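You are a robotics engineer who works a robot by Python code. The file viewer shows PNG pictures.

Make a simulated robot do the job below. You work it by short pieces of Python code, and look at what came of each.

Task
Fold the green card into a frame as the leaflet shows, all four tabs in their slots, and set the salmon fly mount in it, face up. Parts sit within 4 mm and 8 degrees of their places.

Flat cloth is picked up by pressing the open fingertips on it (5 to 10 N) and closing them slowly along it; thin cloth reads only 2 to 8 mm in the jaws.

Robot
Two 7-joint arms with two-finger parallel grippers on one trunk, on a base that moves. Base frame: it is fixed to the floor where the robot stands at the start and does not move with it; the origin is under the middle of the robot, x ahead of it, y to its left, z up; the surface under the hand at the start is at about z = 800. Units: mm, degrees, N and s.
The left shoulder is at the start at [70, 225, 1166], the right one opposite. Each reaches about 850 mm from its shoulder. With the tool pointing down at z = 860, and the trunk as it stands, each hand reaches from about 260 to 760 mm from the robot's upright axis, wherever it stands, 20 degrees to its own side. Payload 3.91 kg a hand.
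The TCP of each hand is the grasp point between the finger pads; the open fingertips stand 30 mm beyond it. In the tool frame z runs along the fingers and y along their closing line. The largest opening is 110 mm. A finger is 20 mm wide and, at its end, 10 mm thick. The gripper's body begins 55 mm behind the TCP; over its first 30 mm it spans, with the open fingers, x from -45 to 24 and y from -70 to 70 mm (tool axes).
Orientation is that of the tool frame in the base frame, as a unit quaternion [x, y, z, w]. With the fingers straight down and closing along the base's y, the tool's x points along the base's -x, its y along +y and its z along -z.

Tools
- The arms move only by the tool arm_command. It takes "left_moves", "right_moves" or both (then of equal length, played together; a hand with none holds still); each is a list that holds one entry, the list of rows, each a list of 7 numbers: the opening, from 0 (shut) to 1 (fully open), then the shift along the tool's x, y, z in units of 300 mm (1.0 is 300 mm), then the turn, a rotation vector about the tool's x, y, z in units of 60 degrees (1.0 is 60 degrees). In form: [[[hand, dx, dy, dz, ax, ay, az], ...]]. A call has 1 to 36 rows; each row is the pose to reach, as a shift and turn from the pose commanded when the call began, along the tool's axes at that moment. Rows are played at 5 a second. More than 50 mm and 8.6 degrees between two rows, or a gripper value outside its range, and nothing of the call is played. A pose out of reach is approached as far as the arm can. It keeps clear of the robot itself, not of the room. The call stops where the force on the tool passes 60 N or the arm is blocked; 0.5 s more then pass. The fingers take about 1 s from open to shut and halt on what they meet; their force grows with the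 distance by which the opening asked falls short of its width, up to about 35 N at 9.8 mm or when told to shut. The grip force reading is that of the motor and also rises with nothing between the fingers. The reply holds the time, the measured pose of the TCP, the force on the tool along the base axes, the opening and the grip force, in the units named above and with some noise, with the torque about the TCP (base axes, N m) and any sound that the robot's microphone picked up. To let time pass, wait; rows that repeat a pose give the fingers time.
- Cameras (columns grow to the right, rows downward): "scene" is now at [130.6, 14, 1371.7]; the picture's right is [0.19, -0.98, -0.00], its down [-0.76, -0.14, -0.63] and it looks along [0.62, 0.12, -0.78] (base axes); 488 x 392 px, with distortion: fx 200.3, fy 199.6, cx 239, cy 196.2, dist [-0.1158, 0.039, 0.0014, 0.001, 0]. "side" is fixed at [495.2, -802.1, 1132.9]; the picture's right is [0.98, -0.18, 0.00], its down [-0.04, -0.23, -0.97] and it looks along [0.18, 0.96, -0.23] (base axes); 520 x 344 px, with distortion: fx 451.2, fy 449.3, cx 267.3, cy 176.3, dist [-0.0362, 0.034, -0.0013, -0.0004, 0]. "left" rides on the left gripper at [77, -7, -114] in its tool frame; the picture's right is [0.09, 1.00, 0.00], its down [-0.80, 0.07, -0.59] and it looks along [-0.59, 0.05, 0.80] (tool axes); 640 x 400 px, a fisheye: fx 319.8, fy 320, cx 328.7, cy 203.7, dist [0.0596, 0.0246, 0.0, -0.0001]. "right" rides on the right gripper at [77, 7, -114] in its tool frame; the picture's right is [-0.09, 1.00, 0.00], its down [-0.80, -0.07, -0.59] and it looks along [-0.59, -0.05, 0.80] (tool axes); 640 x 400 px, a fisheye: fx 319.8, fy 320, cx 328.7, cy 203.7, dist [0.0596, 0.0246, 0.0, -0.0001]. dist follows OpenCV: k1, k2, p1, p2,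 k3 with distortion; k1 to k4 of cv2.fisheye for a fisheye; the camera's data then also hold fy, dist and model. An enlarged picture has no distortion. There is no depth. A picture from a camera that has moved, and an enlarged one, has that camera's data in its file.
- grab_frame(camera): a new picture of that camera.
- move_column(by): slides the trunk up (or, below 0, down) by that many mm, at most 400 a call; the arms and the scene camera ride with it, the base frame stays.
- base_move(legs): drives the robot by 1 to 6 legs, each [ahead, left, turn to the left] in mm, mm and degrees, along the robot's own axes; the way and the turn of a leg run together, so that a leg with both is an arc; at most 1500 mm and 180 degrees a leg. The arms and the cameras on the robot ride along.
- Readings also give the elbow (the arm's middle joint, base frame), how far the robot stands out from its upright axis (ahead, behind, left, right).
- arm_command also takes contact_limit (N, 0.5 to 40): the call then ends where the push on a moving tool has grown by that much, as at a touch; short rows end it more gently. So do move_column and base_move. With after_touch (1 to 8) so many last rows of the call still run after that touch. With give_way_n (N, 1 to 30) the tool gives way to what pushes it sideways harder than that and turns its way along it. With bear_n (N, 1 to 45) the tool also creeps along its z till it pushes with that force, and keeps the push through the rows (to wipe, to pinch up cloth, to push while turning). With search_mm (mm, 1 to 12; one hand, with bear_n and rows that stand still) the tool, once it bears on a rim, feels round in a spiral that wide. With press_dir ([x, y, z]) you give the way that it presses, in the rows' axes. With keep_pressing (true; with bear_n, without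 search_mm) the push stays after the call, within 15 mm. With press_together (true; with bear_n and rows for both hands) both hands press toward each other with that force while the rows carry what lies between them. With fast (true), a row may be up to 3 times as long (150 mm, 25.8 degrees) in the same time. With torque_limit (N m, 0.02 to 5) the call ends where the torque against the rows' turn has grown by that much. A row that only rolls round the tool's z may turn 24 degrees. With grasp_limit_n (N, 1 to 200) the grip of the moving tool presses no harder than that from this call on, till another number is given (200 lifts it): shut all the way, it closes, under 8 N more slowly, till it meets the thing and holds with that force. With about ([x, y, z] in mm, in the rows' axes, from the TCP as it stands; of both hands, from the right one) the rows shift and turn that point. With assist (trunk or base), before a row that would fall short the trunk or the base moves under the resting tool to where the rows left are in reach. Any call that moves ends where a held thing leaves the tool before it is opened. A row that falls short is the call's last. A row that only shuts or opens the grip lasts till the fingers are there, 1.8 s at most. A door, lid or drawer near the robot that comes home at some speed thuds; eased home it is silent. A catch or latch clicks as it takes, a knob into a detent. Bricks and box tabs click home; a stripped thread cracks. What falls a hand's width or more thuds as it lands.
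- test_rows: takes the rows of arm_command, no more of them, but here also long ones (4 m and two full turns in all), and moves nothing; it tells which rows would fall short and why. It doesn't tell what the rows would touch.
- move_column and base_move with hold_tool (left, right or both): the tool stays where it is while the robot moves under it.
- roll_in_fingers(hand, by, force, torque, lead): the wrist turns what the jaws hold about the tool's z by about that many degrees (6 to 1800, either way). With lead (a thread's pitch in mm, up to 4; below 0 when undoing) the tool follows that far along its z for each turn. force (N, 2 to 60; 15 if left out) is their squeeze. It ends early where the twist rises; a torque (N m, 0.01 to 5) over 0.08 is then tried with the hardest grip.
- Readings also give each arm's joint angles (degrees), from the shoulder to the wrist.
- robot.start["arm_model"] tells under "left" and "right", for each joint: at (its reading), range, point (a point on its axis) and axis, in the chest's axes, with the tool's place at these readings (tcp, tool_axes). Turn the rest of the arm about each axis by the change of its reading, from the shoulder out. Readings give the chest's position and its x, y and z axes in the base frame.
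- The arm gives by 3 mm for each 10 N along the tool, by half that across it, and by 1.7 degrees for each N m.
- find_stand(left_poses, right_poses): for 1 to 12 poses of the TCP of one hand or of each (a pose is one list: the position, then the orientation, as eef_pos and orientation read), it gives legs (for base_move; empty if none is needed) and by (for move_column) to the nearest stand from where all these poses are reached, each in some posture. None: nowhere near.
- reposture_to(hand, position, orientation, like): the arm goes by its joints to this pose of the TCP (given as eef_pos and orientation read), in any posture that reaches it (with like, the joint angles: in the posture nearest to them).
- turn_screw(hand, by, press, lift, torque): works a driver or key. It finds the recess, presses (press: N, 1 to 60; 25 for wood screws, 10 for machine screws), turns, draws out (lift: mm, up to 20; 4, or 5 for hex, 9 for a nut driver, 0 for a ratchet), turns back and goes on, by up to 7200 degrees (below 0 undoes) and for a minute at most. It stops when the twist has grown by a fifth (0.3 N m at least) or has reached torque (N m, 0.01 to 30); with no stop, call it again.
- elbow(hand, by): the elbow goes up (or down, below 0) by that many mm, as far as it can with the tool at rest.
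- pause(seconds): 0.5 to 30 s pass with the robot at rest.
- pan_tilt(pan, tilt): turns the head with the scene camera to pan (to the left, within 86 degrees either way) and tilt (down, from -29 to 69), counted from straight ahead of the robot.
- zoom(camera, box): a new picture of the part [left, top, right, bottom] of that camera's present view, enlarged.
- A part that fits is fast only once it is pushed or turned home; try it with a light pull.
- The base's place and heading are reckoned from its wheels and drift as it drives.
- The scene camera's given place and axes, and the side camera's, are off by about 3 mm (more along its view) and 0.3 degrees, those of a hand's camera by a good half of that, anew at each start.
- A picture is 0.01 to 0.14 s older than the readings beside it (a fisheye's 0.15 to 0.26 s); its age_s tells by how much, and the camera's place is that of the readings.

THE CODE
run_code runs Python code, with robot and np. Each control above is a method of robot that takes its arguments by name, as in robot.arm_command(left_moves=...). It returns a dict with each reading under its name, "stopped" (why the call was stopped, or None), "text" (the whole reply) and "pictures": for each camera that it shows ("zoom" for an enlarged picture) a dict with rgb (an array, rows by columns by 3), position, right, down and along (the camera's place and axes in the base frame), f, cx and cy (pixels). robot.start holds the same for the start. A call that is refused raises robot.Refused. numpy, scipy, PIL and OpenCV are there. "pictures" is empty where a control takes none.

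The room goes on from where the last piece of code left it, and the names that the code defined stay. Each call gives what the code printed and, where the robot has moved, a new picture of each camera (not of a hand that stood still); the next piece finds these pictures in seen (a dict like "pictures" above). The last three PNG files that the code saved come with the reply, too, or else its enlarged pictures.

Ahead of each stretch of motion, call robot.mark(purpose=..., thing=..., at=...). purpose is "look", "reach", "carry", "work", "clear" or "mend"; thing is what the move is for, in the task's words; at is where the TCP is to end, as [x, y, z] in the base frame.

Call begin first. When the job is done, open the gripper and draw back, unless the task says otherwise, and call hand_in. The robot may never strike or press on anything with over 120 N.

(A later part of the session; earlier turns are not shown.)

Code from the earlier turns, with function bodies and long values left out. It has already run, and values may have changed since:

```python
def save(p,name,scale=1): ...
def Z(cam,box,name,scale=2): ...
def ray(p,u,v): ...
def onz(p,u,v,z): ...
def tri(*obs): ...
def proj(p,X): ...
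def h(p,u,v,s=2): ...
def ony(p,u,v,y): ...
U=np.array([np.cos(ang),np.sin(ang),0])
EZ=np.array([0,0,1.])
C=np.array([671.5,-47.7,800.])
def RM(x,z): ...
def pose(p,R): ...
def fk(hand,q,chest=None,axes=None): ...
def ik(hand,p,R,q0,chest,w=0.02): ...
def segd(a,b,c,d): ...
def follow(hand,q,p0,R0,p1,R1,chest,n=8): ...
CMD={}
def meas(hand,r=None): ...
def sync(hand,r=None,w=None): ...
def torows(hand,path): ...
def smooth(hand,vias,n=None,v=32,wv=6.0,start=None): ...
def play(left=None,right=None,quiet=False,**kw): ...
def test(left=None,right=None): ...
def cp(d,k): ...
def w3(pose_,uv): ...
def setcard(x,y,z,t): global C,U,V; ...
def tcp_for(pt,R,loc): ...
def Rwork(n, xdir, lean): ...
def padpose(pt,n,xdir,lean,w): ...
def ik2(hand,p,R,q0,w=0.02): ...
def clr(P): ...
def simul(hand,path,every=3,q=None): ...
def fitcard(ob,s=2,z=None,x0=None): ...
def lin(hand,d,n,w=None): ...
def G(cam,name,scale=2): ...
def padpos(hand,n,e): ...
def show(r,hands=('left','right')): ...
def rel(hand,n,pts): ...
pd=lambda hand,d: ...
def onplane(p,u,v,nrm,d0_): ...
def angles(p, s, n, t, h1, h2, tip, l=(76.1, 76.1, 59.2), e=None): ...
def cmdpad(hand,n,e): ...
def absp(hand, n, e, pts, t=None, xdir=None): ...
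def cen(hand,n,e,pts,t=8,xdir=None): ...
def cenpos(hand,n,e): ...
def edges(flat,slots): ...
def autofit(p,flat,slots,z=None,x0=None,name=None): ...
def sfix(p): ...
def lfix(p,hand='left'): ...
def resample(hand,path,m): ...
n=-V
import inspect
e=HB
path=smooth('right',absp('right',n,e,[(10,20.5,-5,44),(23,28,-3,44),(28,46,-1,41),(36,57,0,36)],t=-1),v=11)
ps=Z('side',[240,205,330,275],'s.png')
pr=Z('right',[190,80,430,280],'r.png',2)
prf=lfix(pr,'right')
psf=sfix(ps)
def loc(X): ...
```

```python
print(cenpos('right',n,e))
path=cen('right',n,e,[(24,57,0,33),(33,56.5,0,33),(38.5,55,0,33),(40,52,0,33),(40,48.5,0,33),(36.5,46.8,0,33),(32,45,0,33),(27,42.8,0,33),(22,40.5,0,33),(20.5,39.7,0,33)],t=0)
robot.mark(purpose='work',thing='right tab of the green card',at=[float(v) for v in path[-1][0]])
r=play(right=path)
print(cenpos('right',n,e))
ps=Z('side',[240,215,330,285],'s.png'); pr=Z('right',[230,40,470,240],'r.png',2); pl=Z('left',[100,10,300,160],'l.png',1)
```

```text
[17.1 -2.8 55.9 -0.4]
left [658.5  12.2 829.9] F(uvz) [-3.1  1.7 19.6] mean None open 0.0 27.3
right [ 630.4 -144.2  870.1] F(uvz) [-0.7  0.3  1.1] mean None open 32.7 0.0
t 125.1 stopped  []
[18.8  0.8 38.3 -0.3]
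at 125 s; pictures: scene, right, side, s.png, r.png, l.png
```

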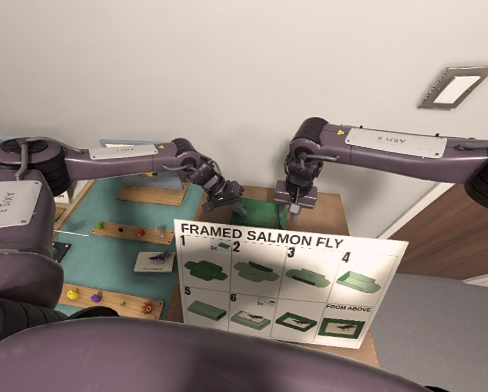

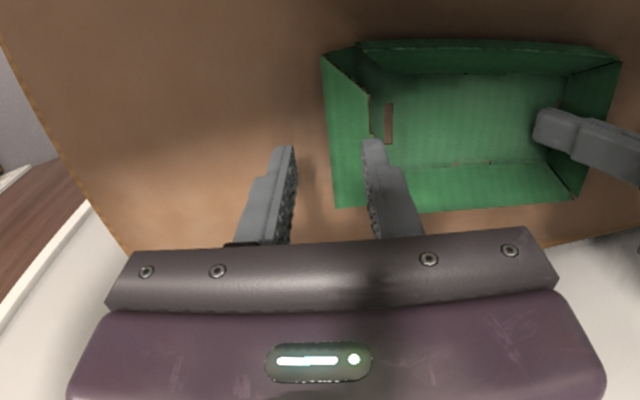

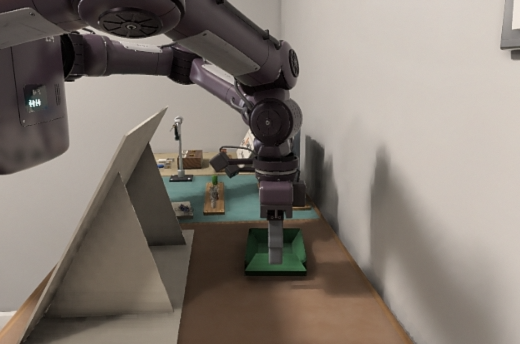

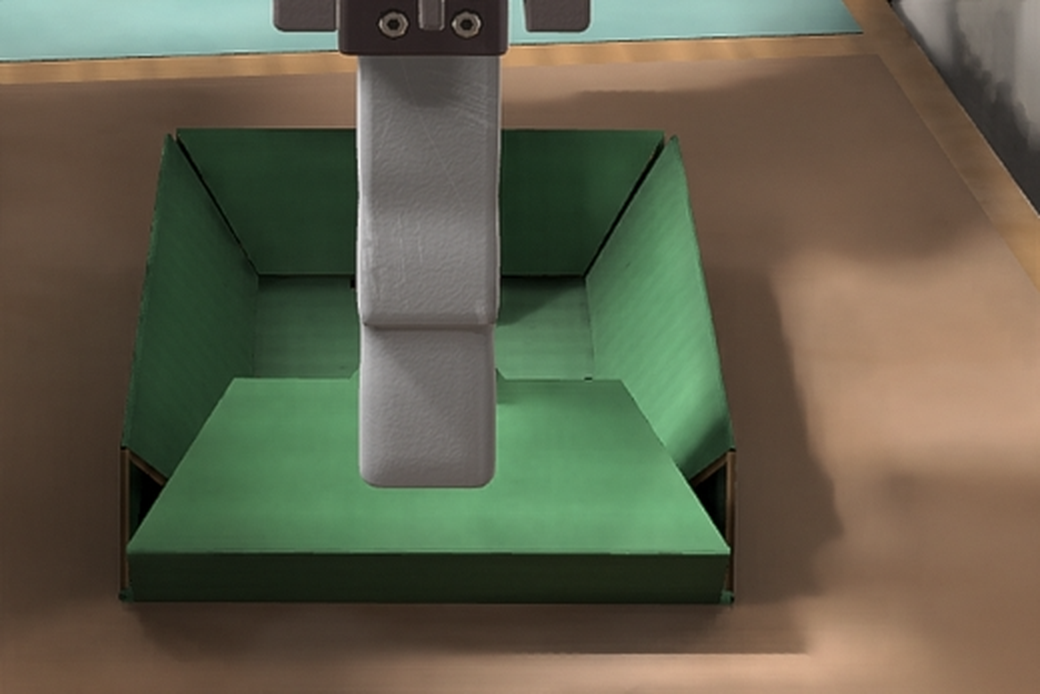

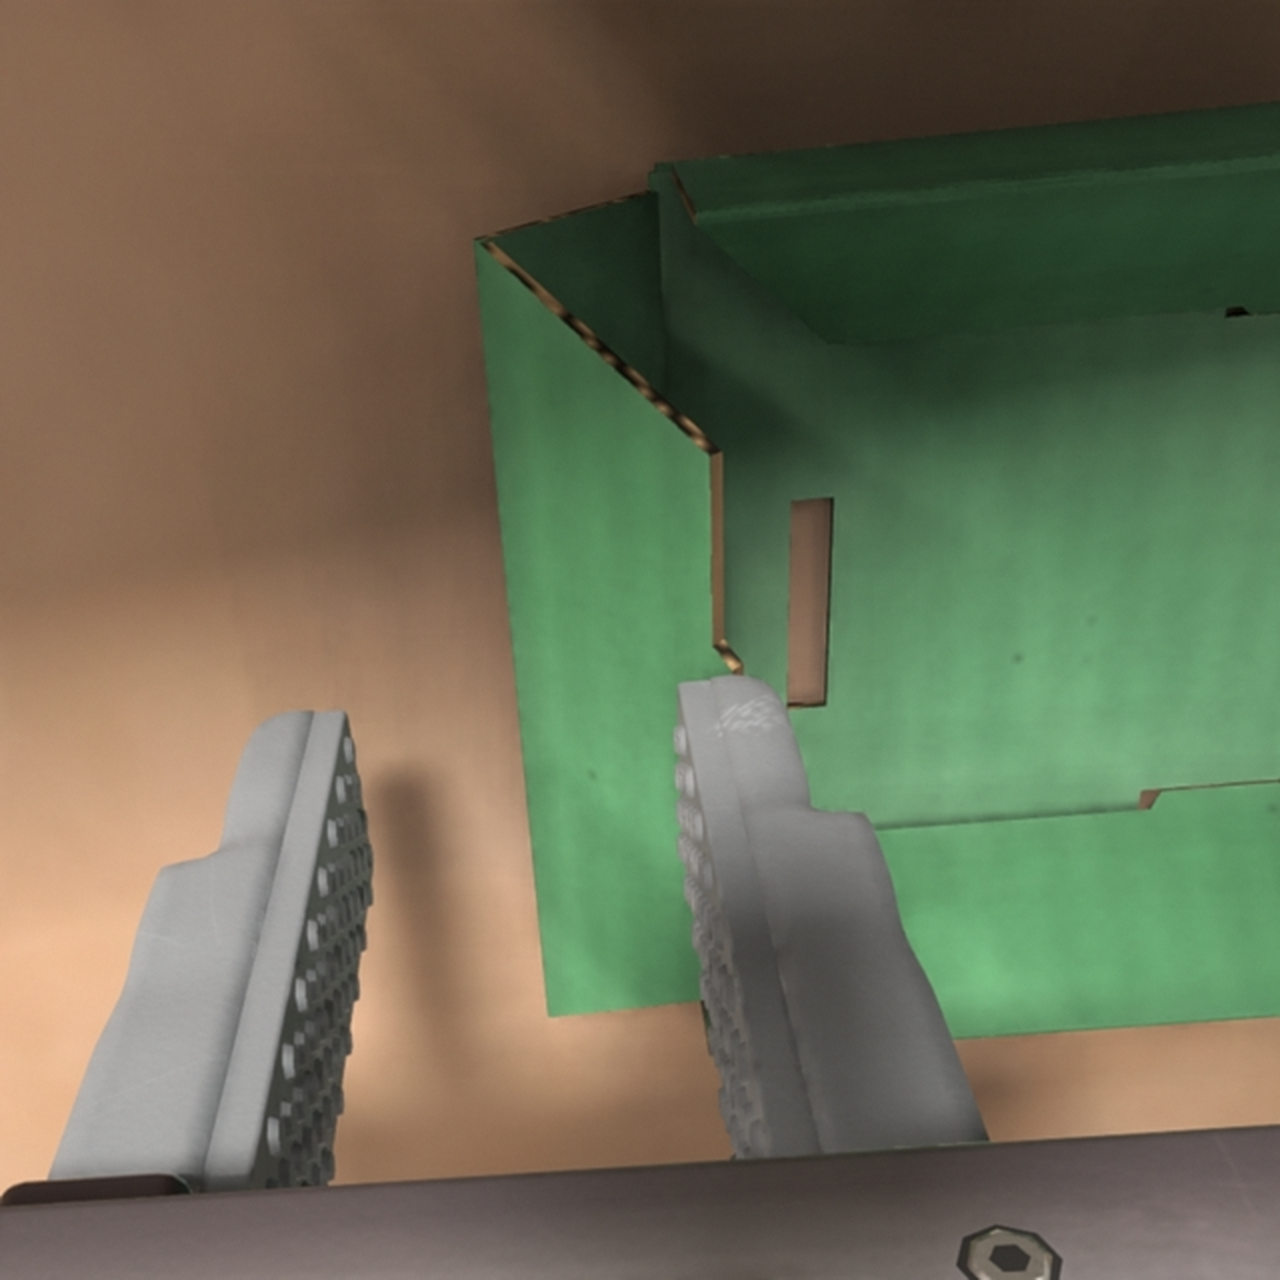

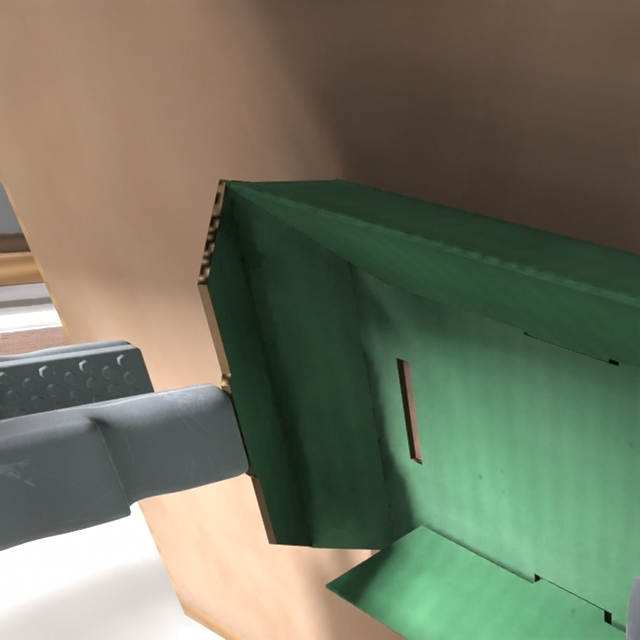

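```python
prf=lfix(pr,'right')
S=np.array([loc(onz(*h(prf,*a),C[2])) for a in ((791,501),(833,498),(787,706),(826,705))]); print(S)
off=float(np.clip(S[:,0].mean()+18.15,-2,2)); print('off',off, cmdpad('right',n,e), padpos('right',n,e))
pts=[(17,38),(12,34.5),(6,28.5),(2.4,23),(-0.6,16.5),(-1.2,13.5)]
path=cen('right',n,e,[(u+off+1,z+.7,0,33) for u,z in pts],t=-.5)
robot.mark(purpose='work',thing='right tab of the green card',at=[float(v) for v in path[-1][0]])
r=play(right=path,contact_limit=8)
print(cenpos('right',n,e))
ps=Z('side',[240,215,330,285],'s.png'); pr=Z('right',[230,40,470,240],'r.png',2); pl=Z('left',[100,10,300,160],'l.png',1)
```

```text
[[-15.5 -14.    0. ]
 [-20.6 -13.9   0. ]
 [-15.5  13.4   0. ]
 [-20.7  13.7   0. ]]
off 0.0751342238139614 [37.  -0.  39.7] [35.2  0.8 38.2]
left [658.6  12.2 829.9] F(uvz) [-2.7  2.1 20. ] mean None open 0.0 27.4
right [ 632.2 -123.7  844.7] F(uvz) [0.2 0.  1.7] mean None open 32.7 0.0
t 127.0 stopped  []
[-1.7 -1.2 12.9 -0.4]
at 127 s; pictures: scene, right, side, s.png, r.png, l.png
```

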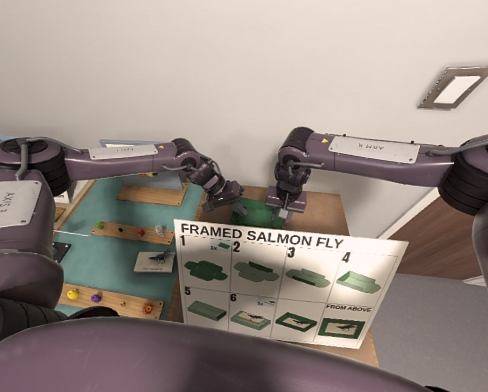

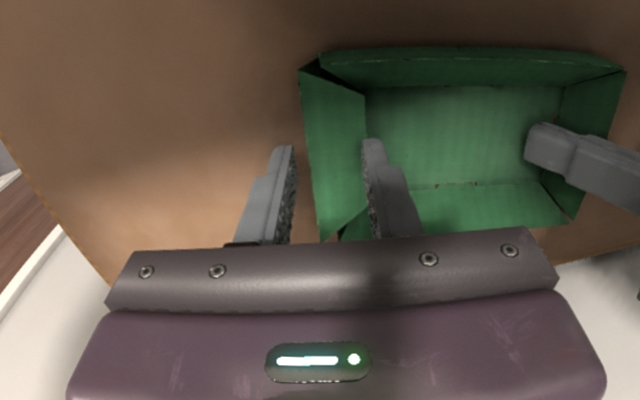

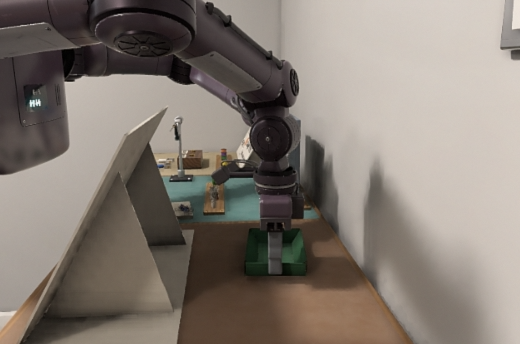

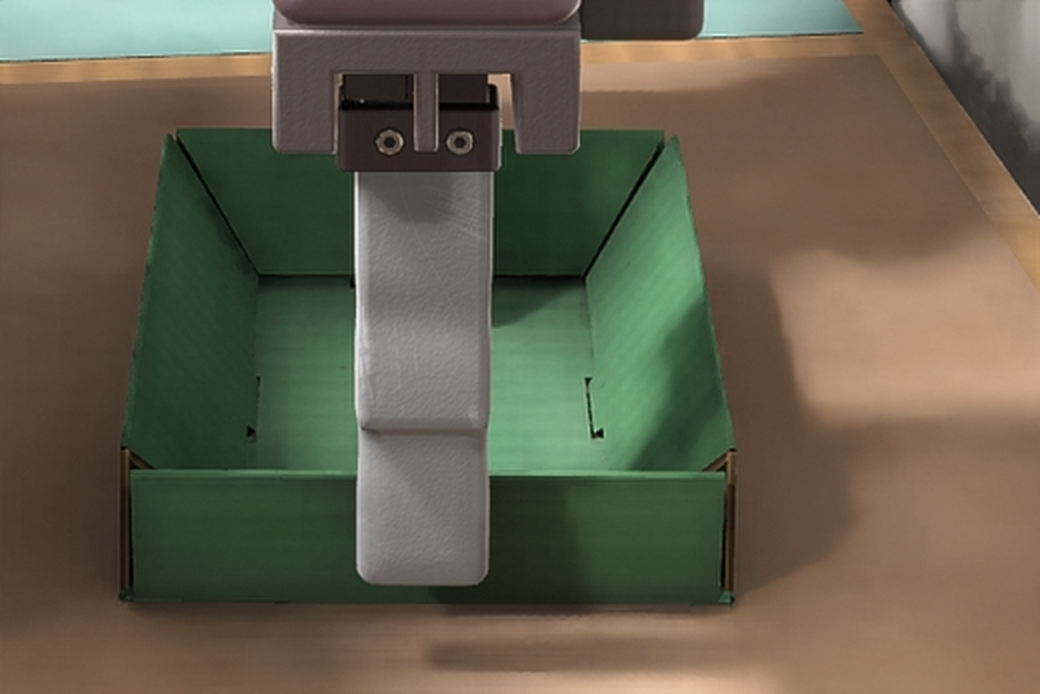

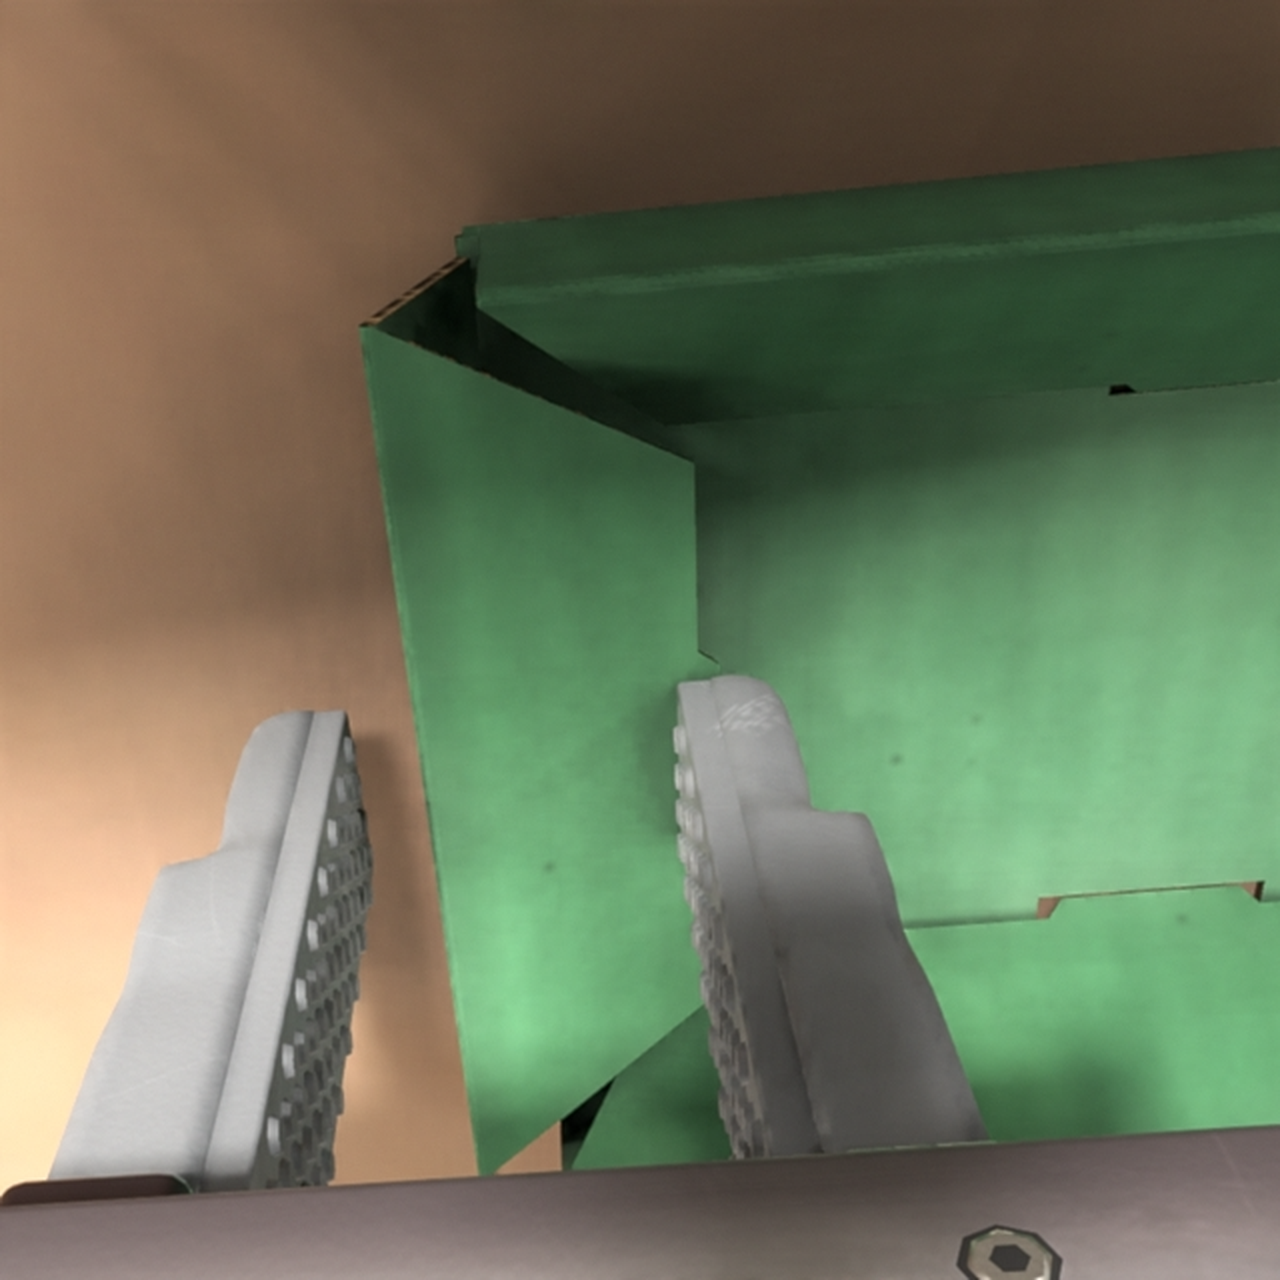

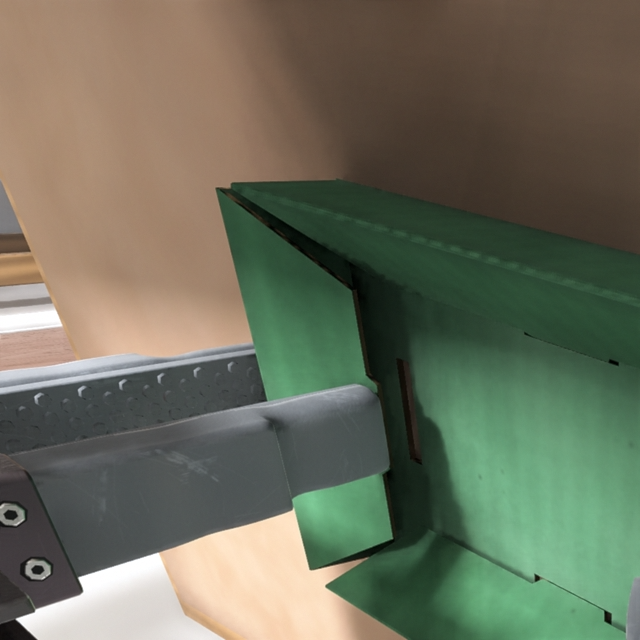

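```python
pts=[(-1.3,12.3,30),(-1.4,11.3,26),(-1.6,10.7,22),(-1.8,10.3,18.5),(-2.0,10.1,15),(-2.3,10,15),(-2.6,9.9,15)]
path=cen('right',n,e,[(u+off+1,z+.9,0,w) for u,z,w in pts],t=-.5)
robot.mark(purpose='work',thing='right tab of the green card',at=[float(v) for v in path[-1][0]])
r=play(right=path)
print(cenpos('right',n,e))
ps=Z('side',[240,215,330,285],'s.png'); pr=Z('right',[230,40,470,240],'r.png',2); pl=Z('left',[140,40,260,140],'l.png',2)
```

```text
left [658.6  12.2 829.8] F(uvz) [-1.7  2.8 19.8] mean None open 0.0 26.6
right [ 632.9 -123.4  842.8] F(uvz) [0.8 0.6 1.4] mean None open 13.5 2.2
t 128.7 stopped  []
[-2.1 -0.6 11.  -0.4]
at 129 s; pictures: scene, right, side, s.png, r.png, l.png
```

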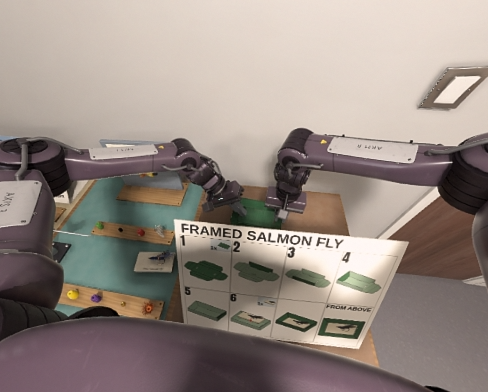

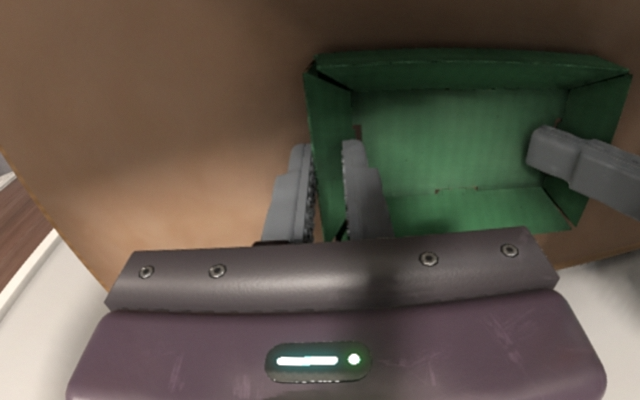

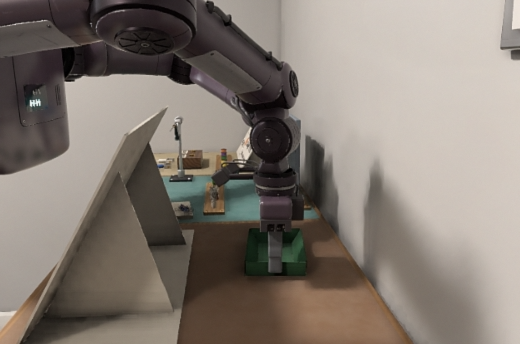

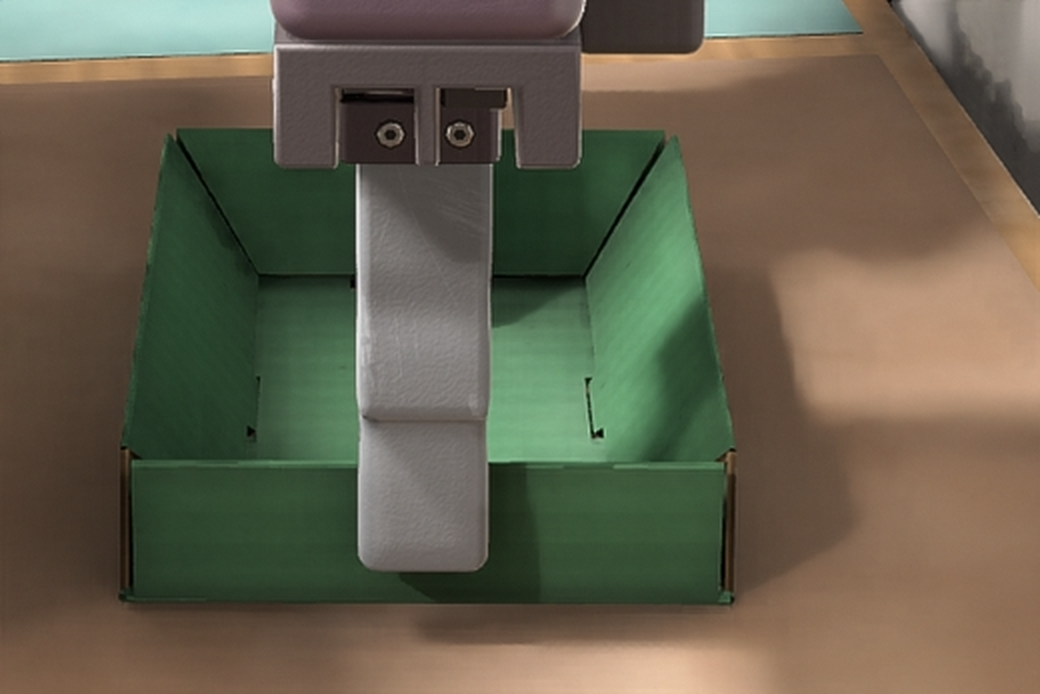

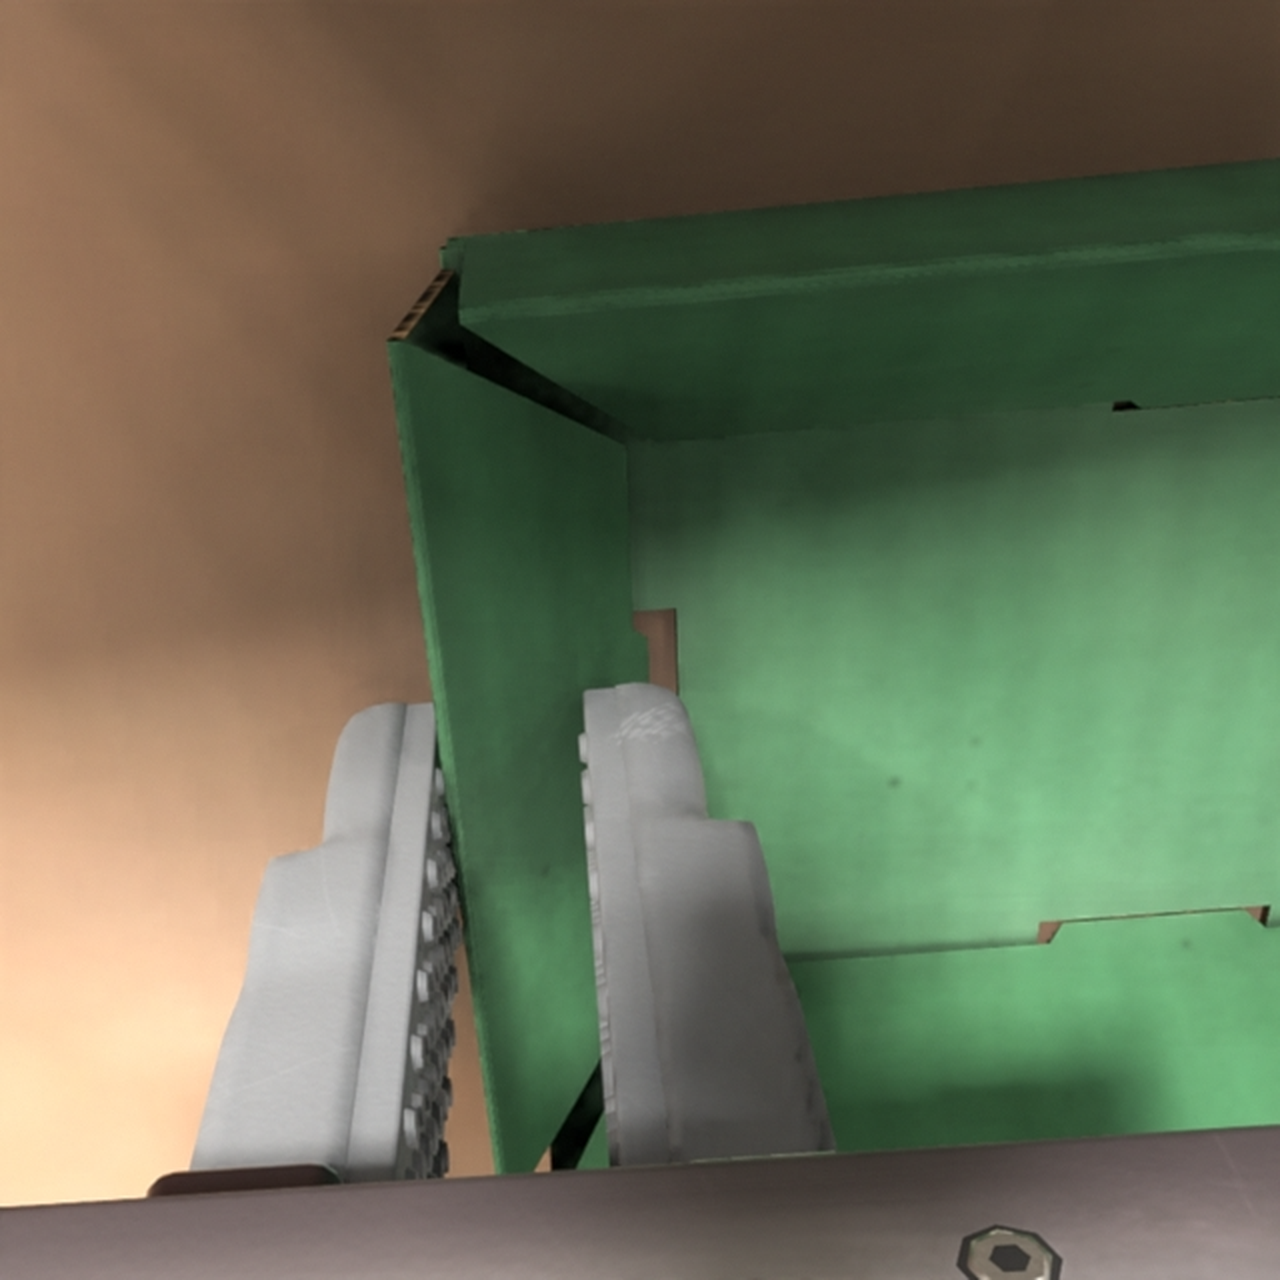

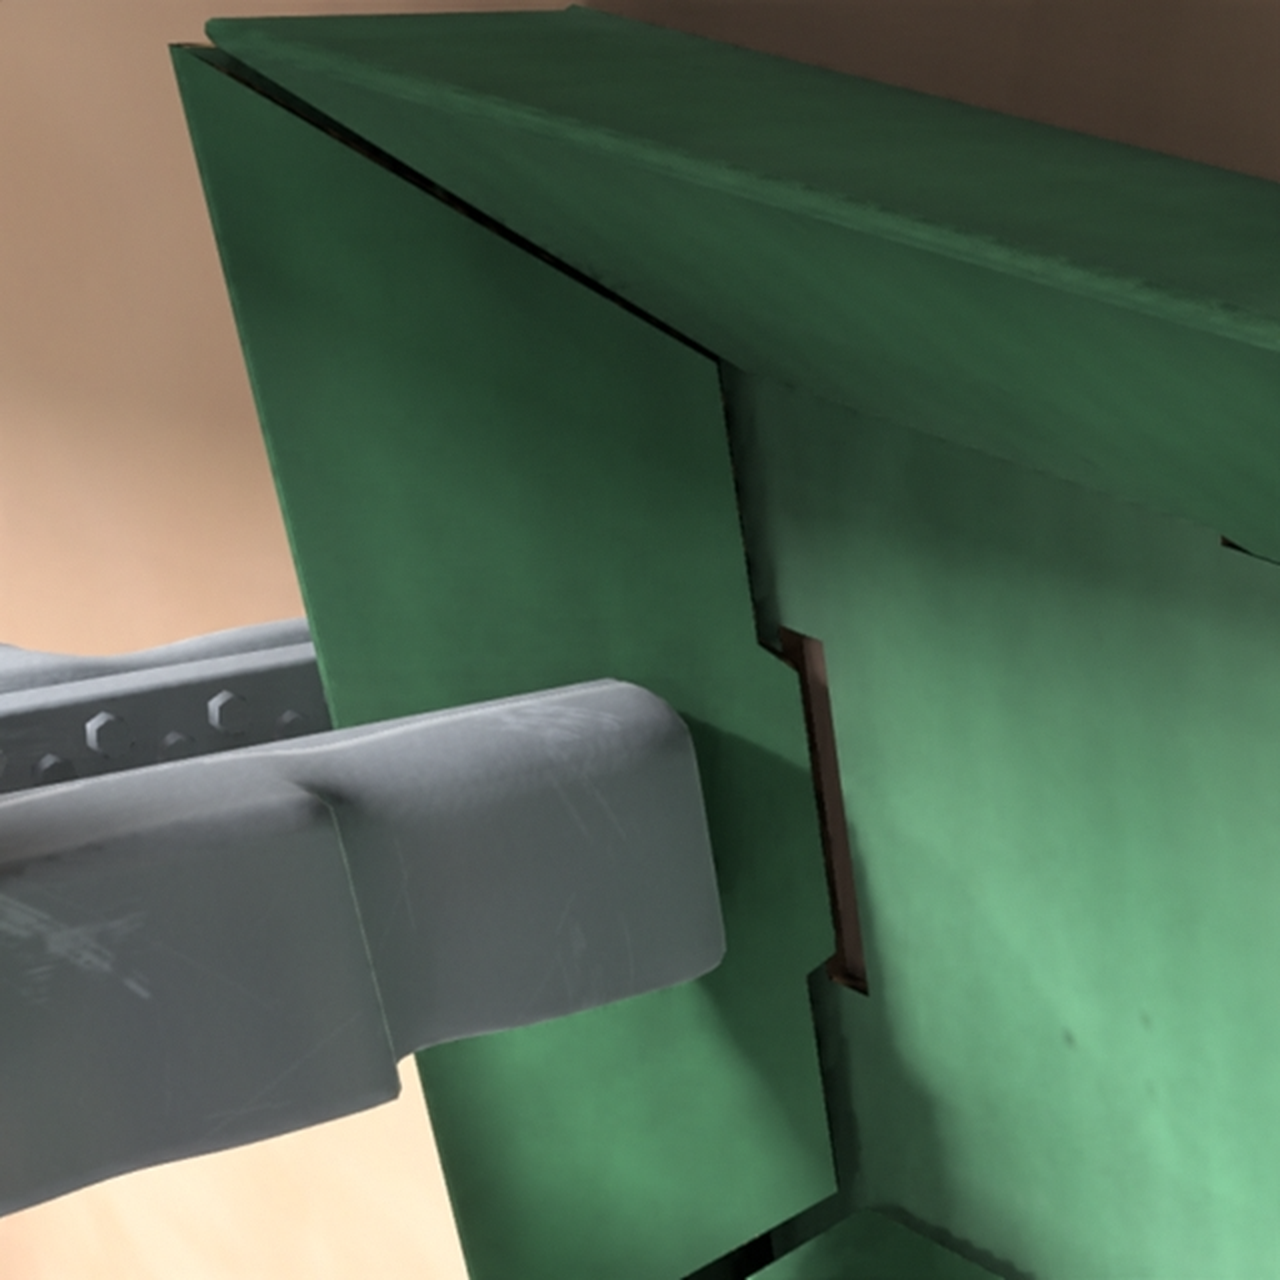

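```python
path=rel('right',n,[(-1.8,-.5),(-3.3,-1.3),(-4.4,-2.2),(-4.9,-3.0),(-5.0,-3.5)])
robot.mark(purpose='work',thing='right tab of the green card',at=[float(v) for v in path[-1][0]])
r=play(right=path,contact_limit=8)
print(cenpos('right',n,e))
ps=Z('side',[240,215,330,285],'s.png'); pr=Z('right',[230,40,470,240],'r.png',1); pl=Z('left',[140,40,260,140],'l.png',2)
```

```text
left [658.6  12.1 829.9] F(uvz) [-1.9  2.1 18.4] mean None open 0.0 27.0
right [ 635.1 -119.4  837.8] F(uvz) [-0.5 -2.2  1. ] mean None open 16.4 1.0
t 130.2 stopped  ['heard: click']
[-6.2  0.8  6.   0. ]
at 130 s; pictures: scene, right, side, s.png, r.png, l.png
```

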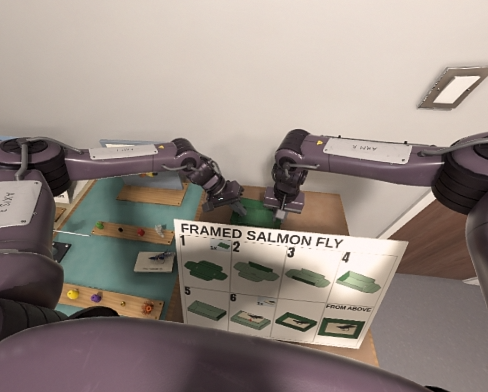

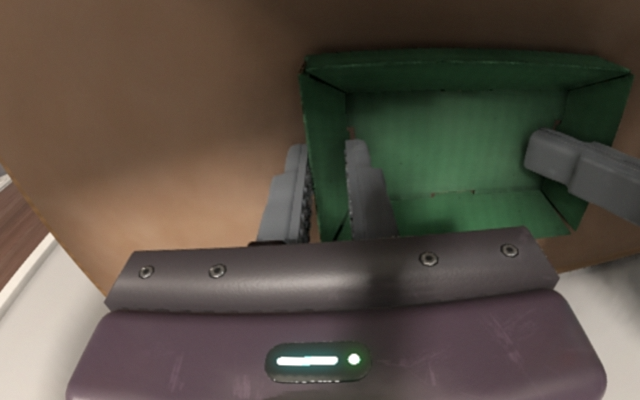

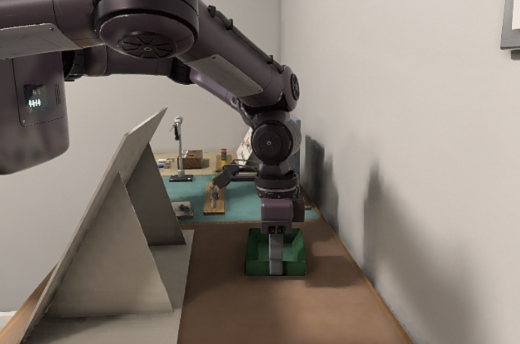

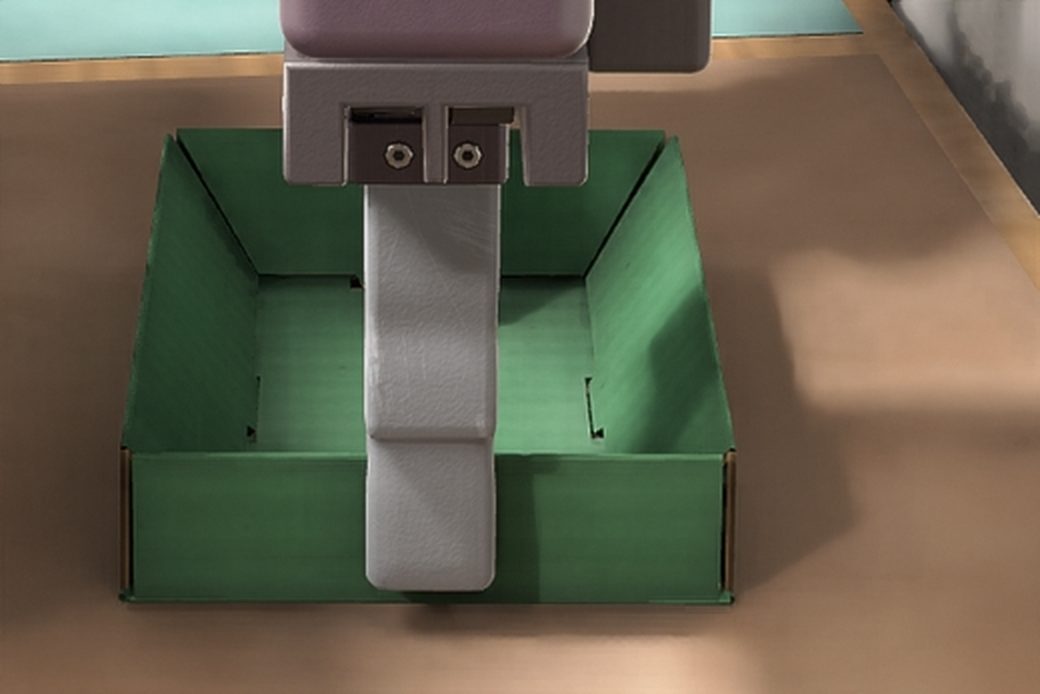

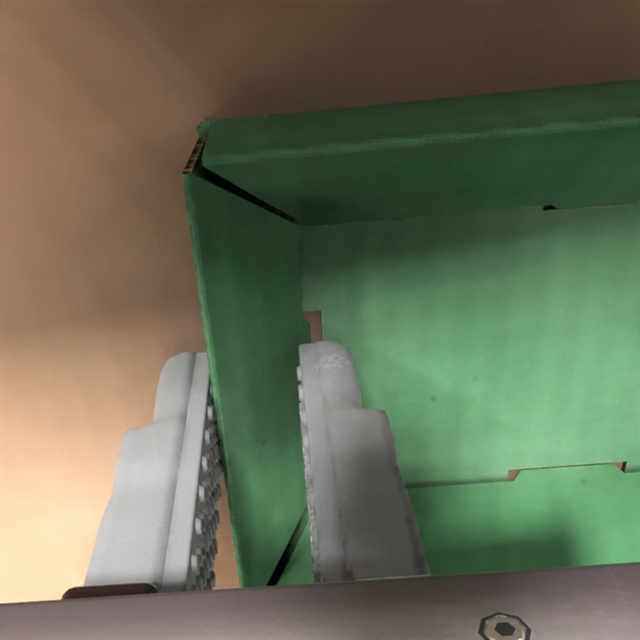

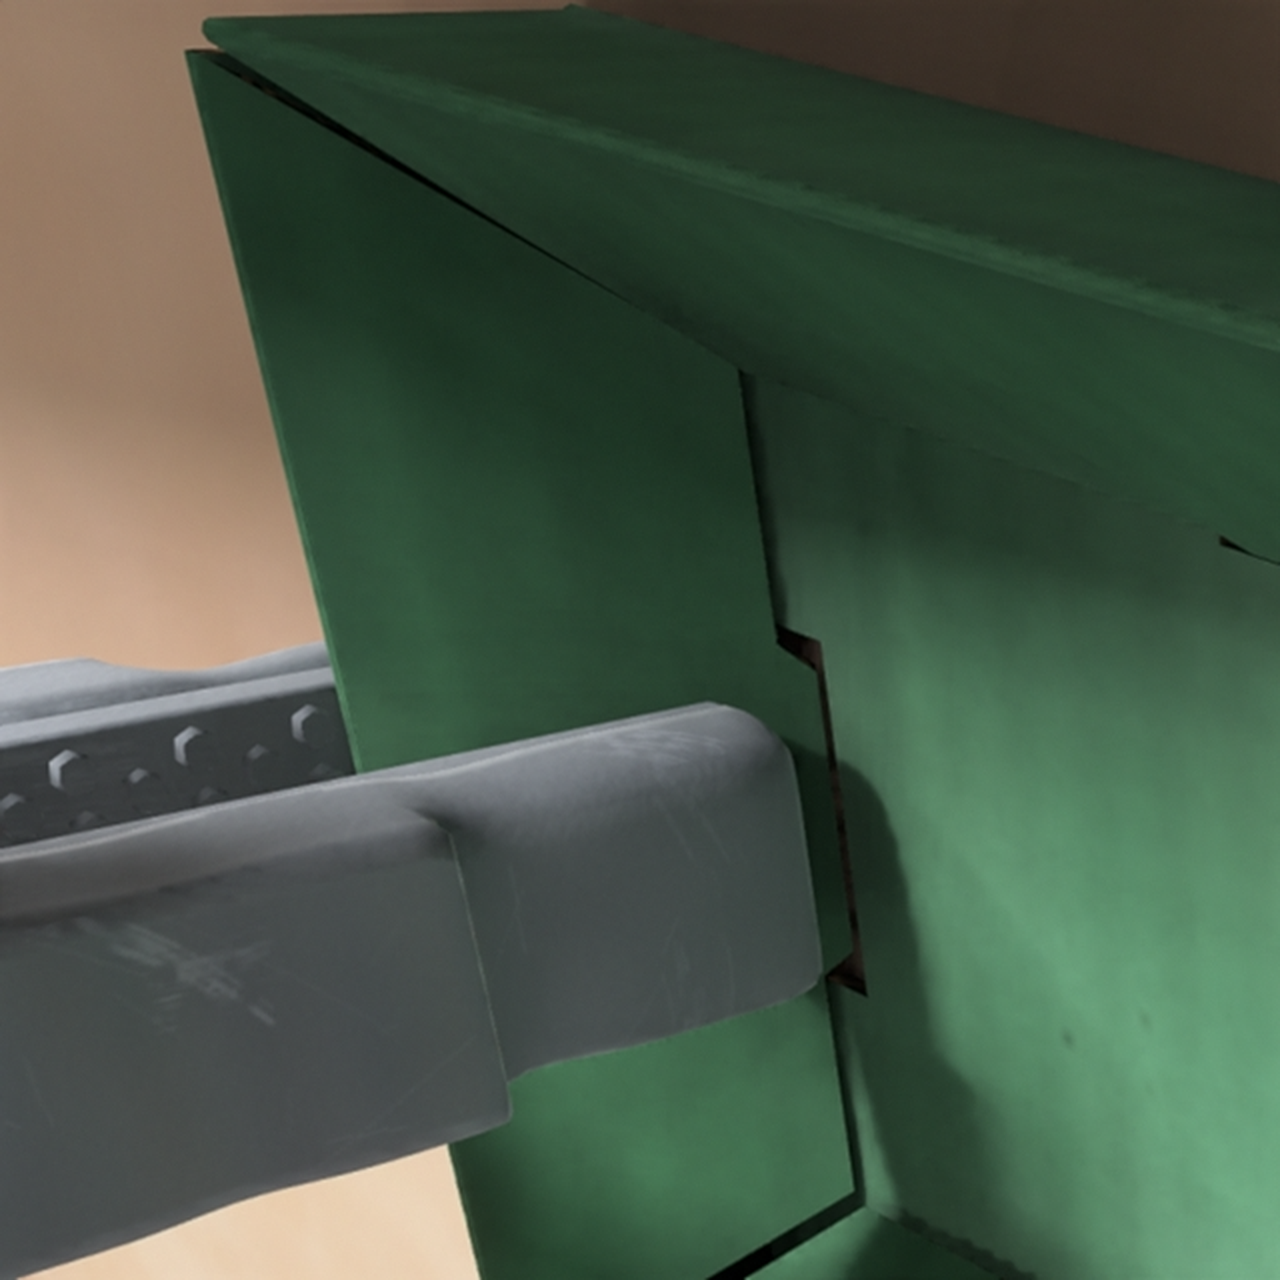

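```python
p,R,w=CMD['right']
path=[[p,R,24],[p+n*.5+EZ*.5,R,25],[p+n*1.5+EZ*2,R,26],[p+n*2.5+EZ*9,R,26],[p+n*3+EZ*24,R,26],[p+n*5+EZ*42,R,26],[p+n*8+EZ*52,R,26]]
robot.mark(purpose='clear',thing='right tab of the green card',at=[float(v) for v in path[-1][0]])
r=play(right=path)
ps=Z('side',[240,215,330,285],'s.png'); pr=Z('right',[290,10,610,230],'r.png',2); pl=Z('left',[140,40,260,140],'l.png',2)
```

```text
left [658.6  12.1 829.8] F(uvz) [-2.3  2.8 19.1] mean None open 0.0 27.3
right [ 634.2 -125.6  892.3] F(uvz) [-0.6  0.1  0. ] mean None open 24.1 0.1
t 132.4 stopped  []
at 132 s; pictures: scene, right, side, s.png, r.png, l.png
```

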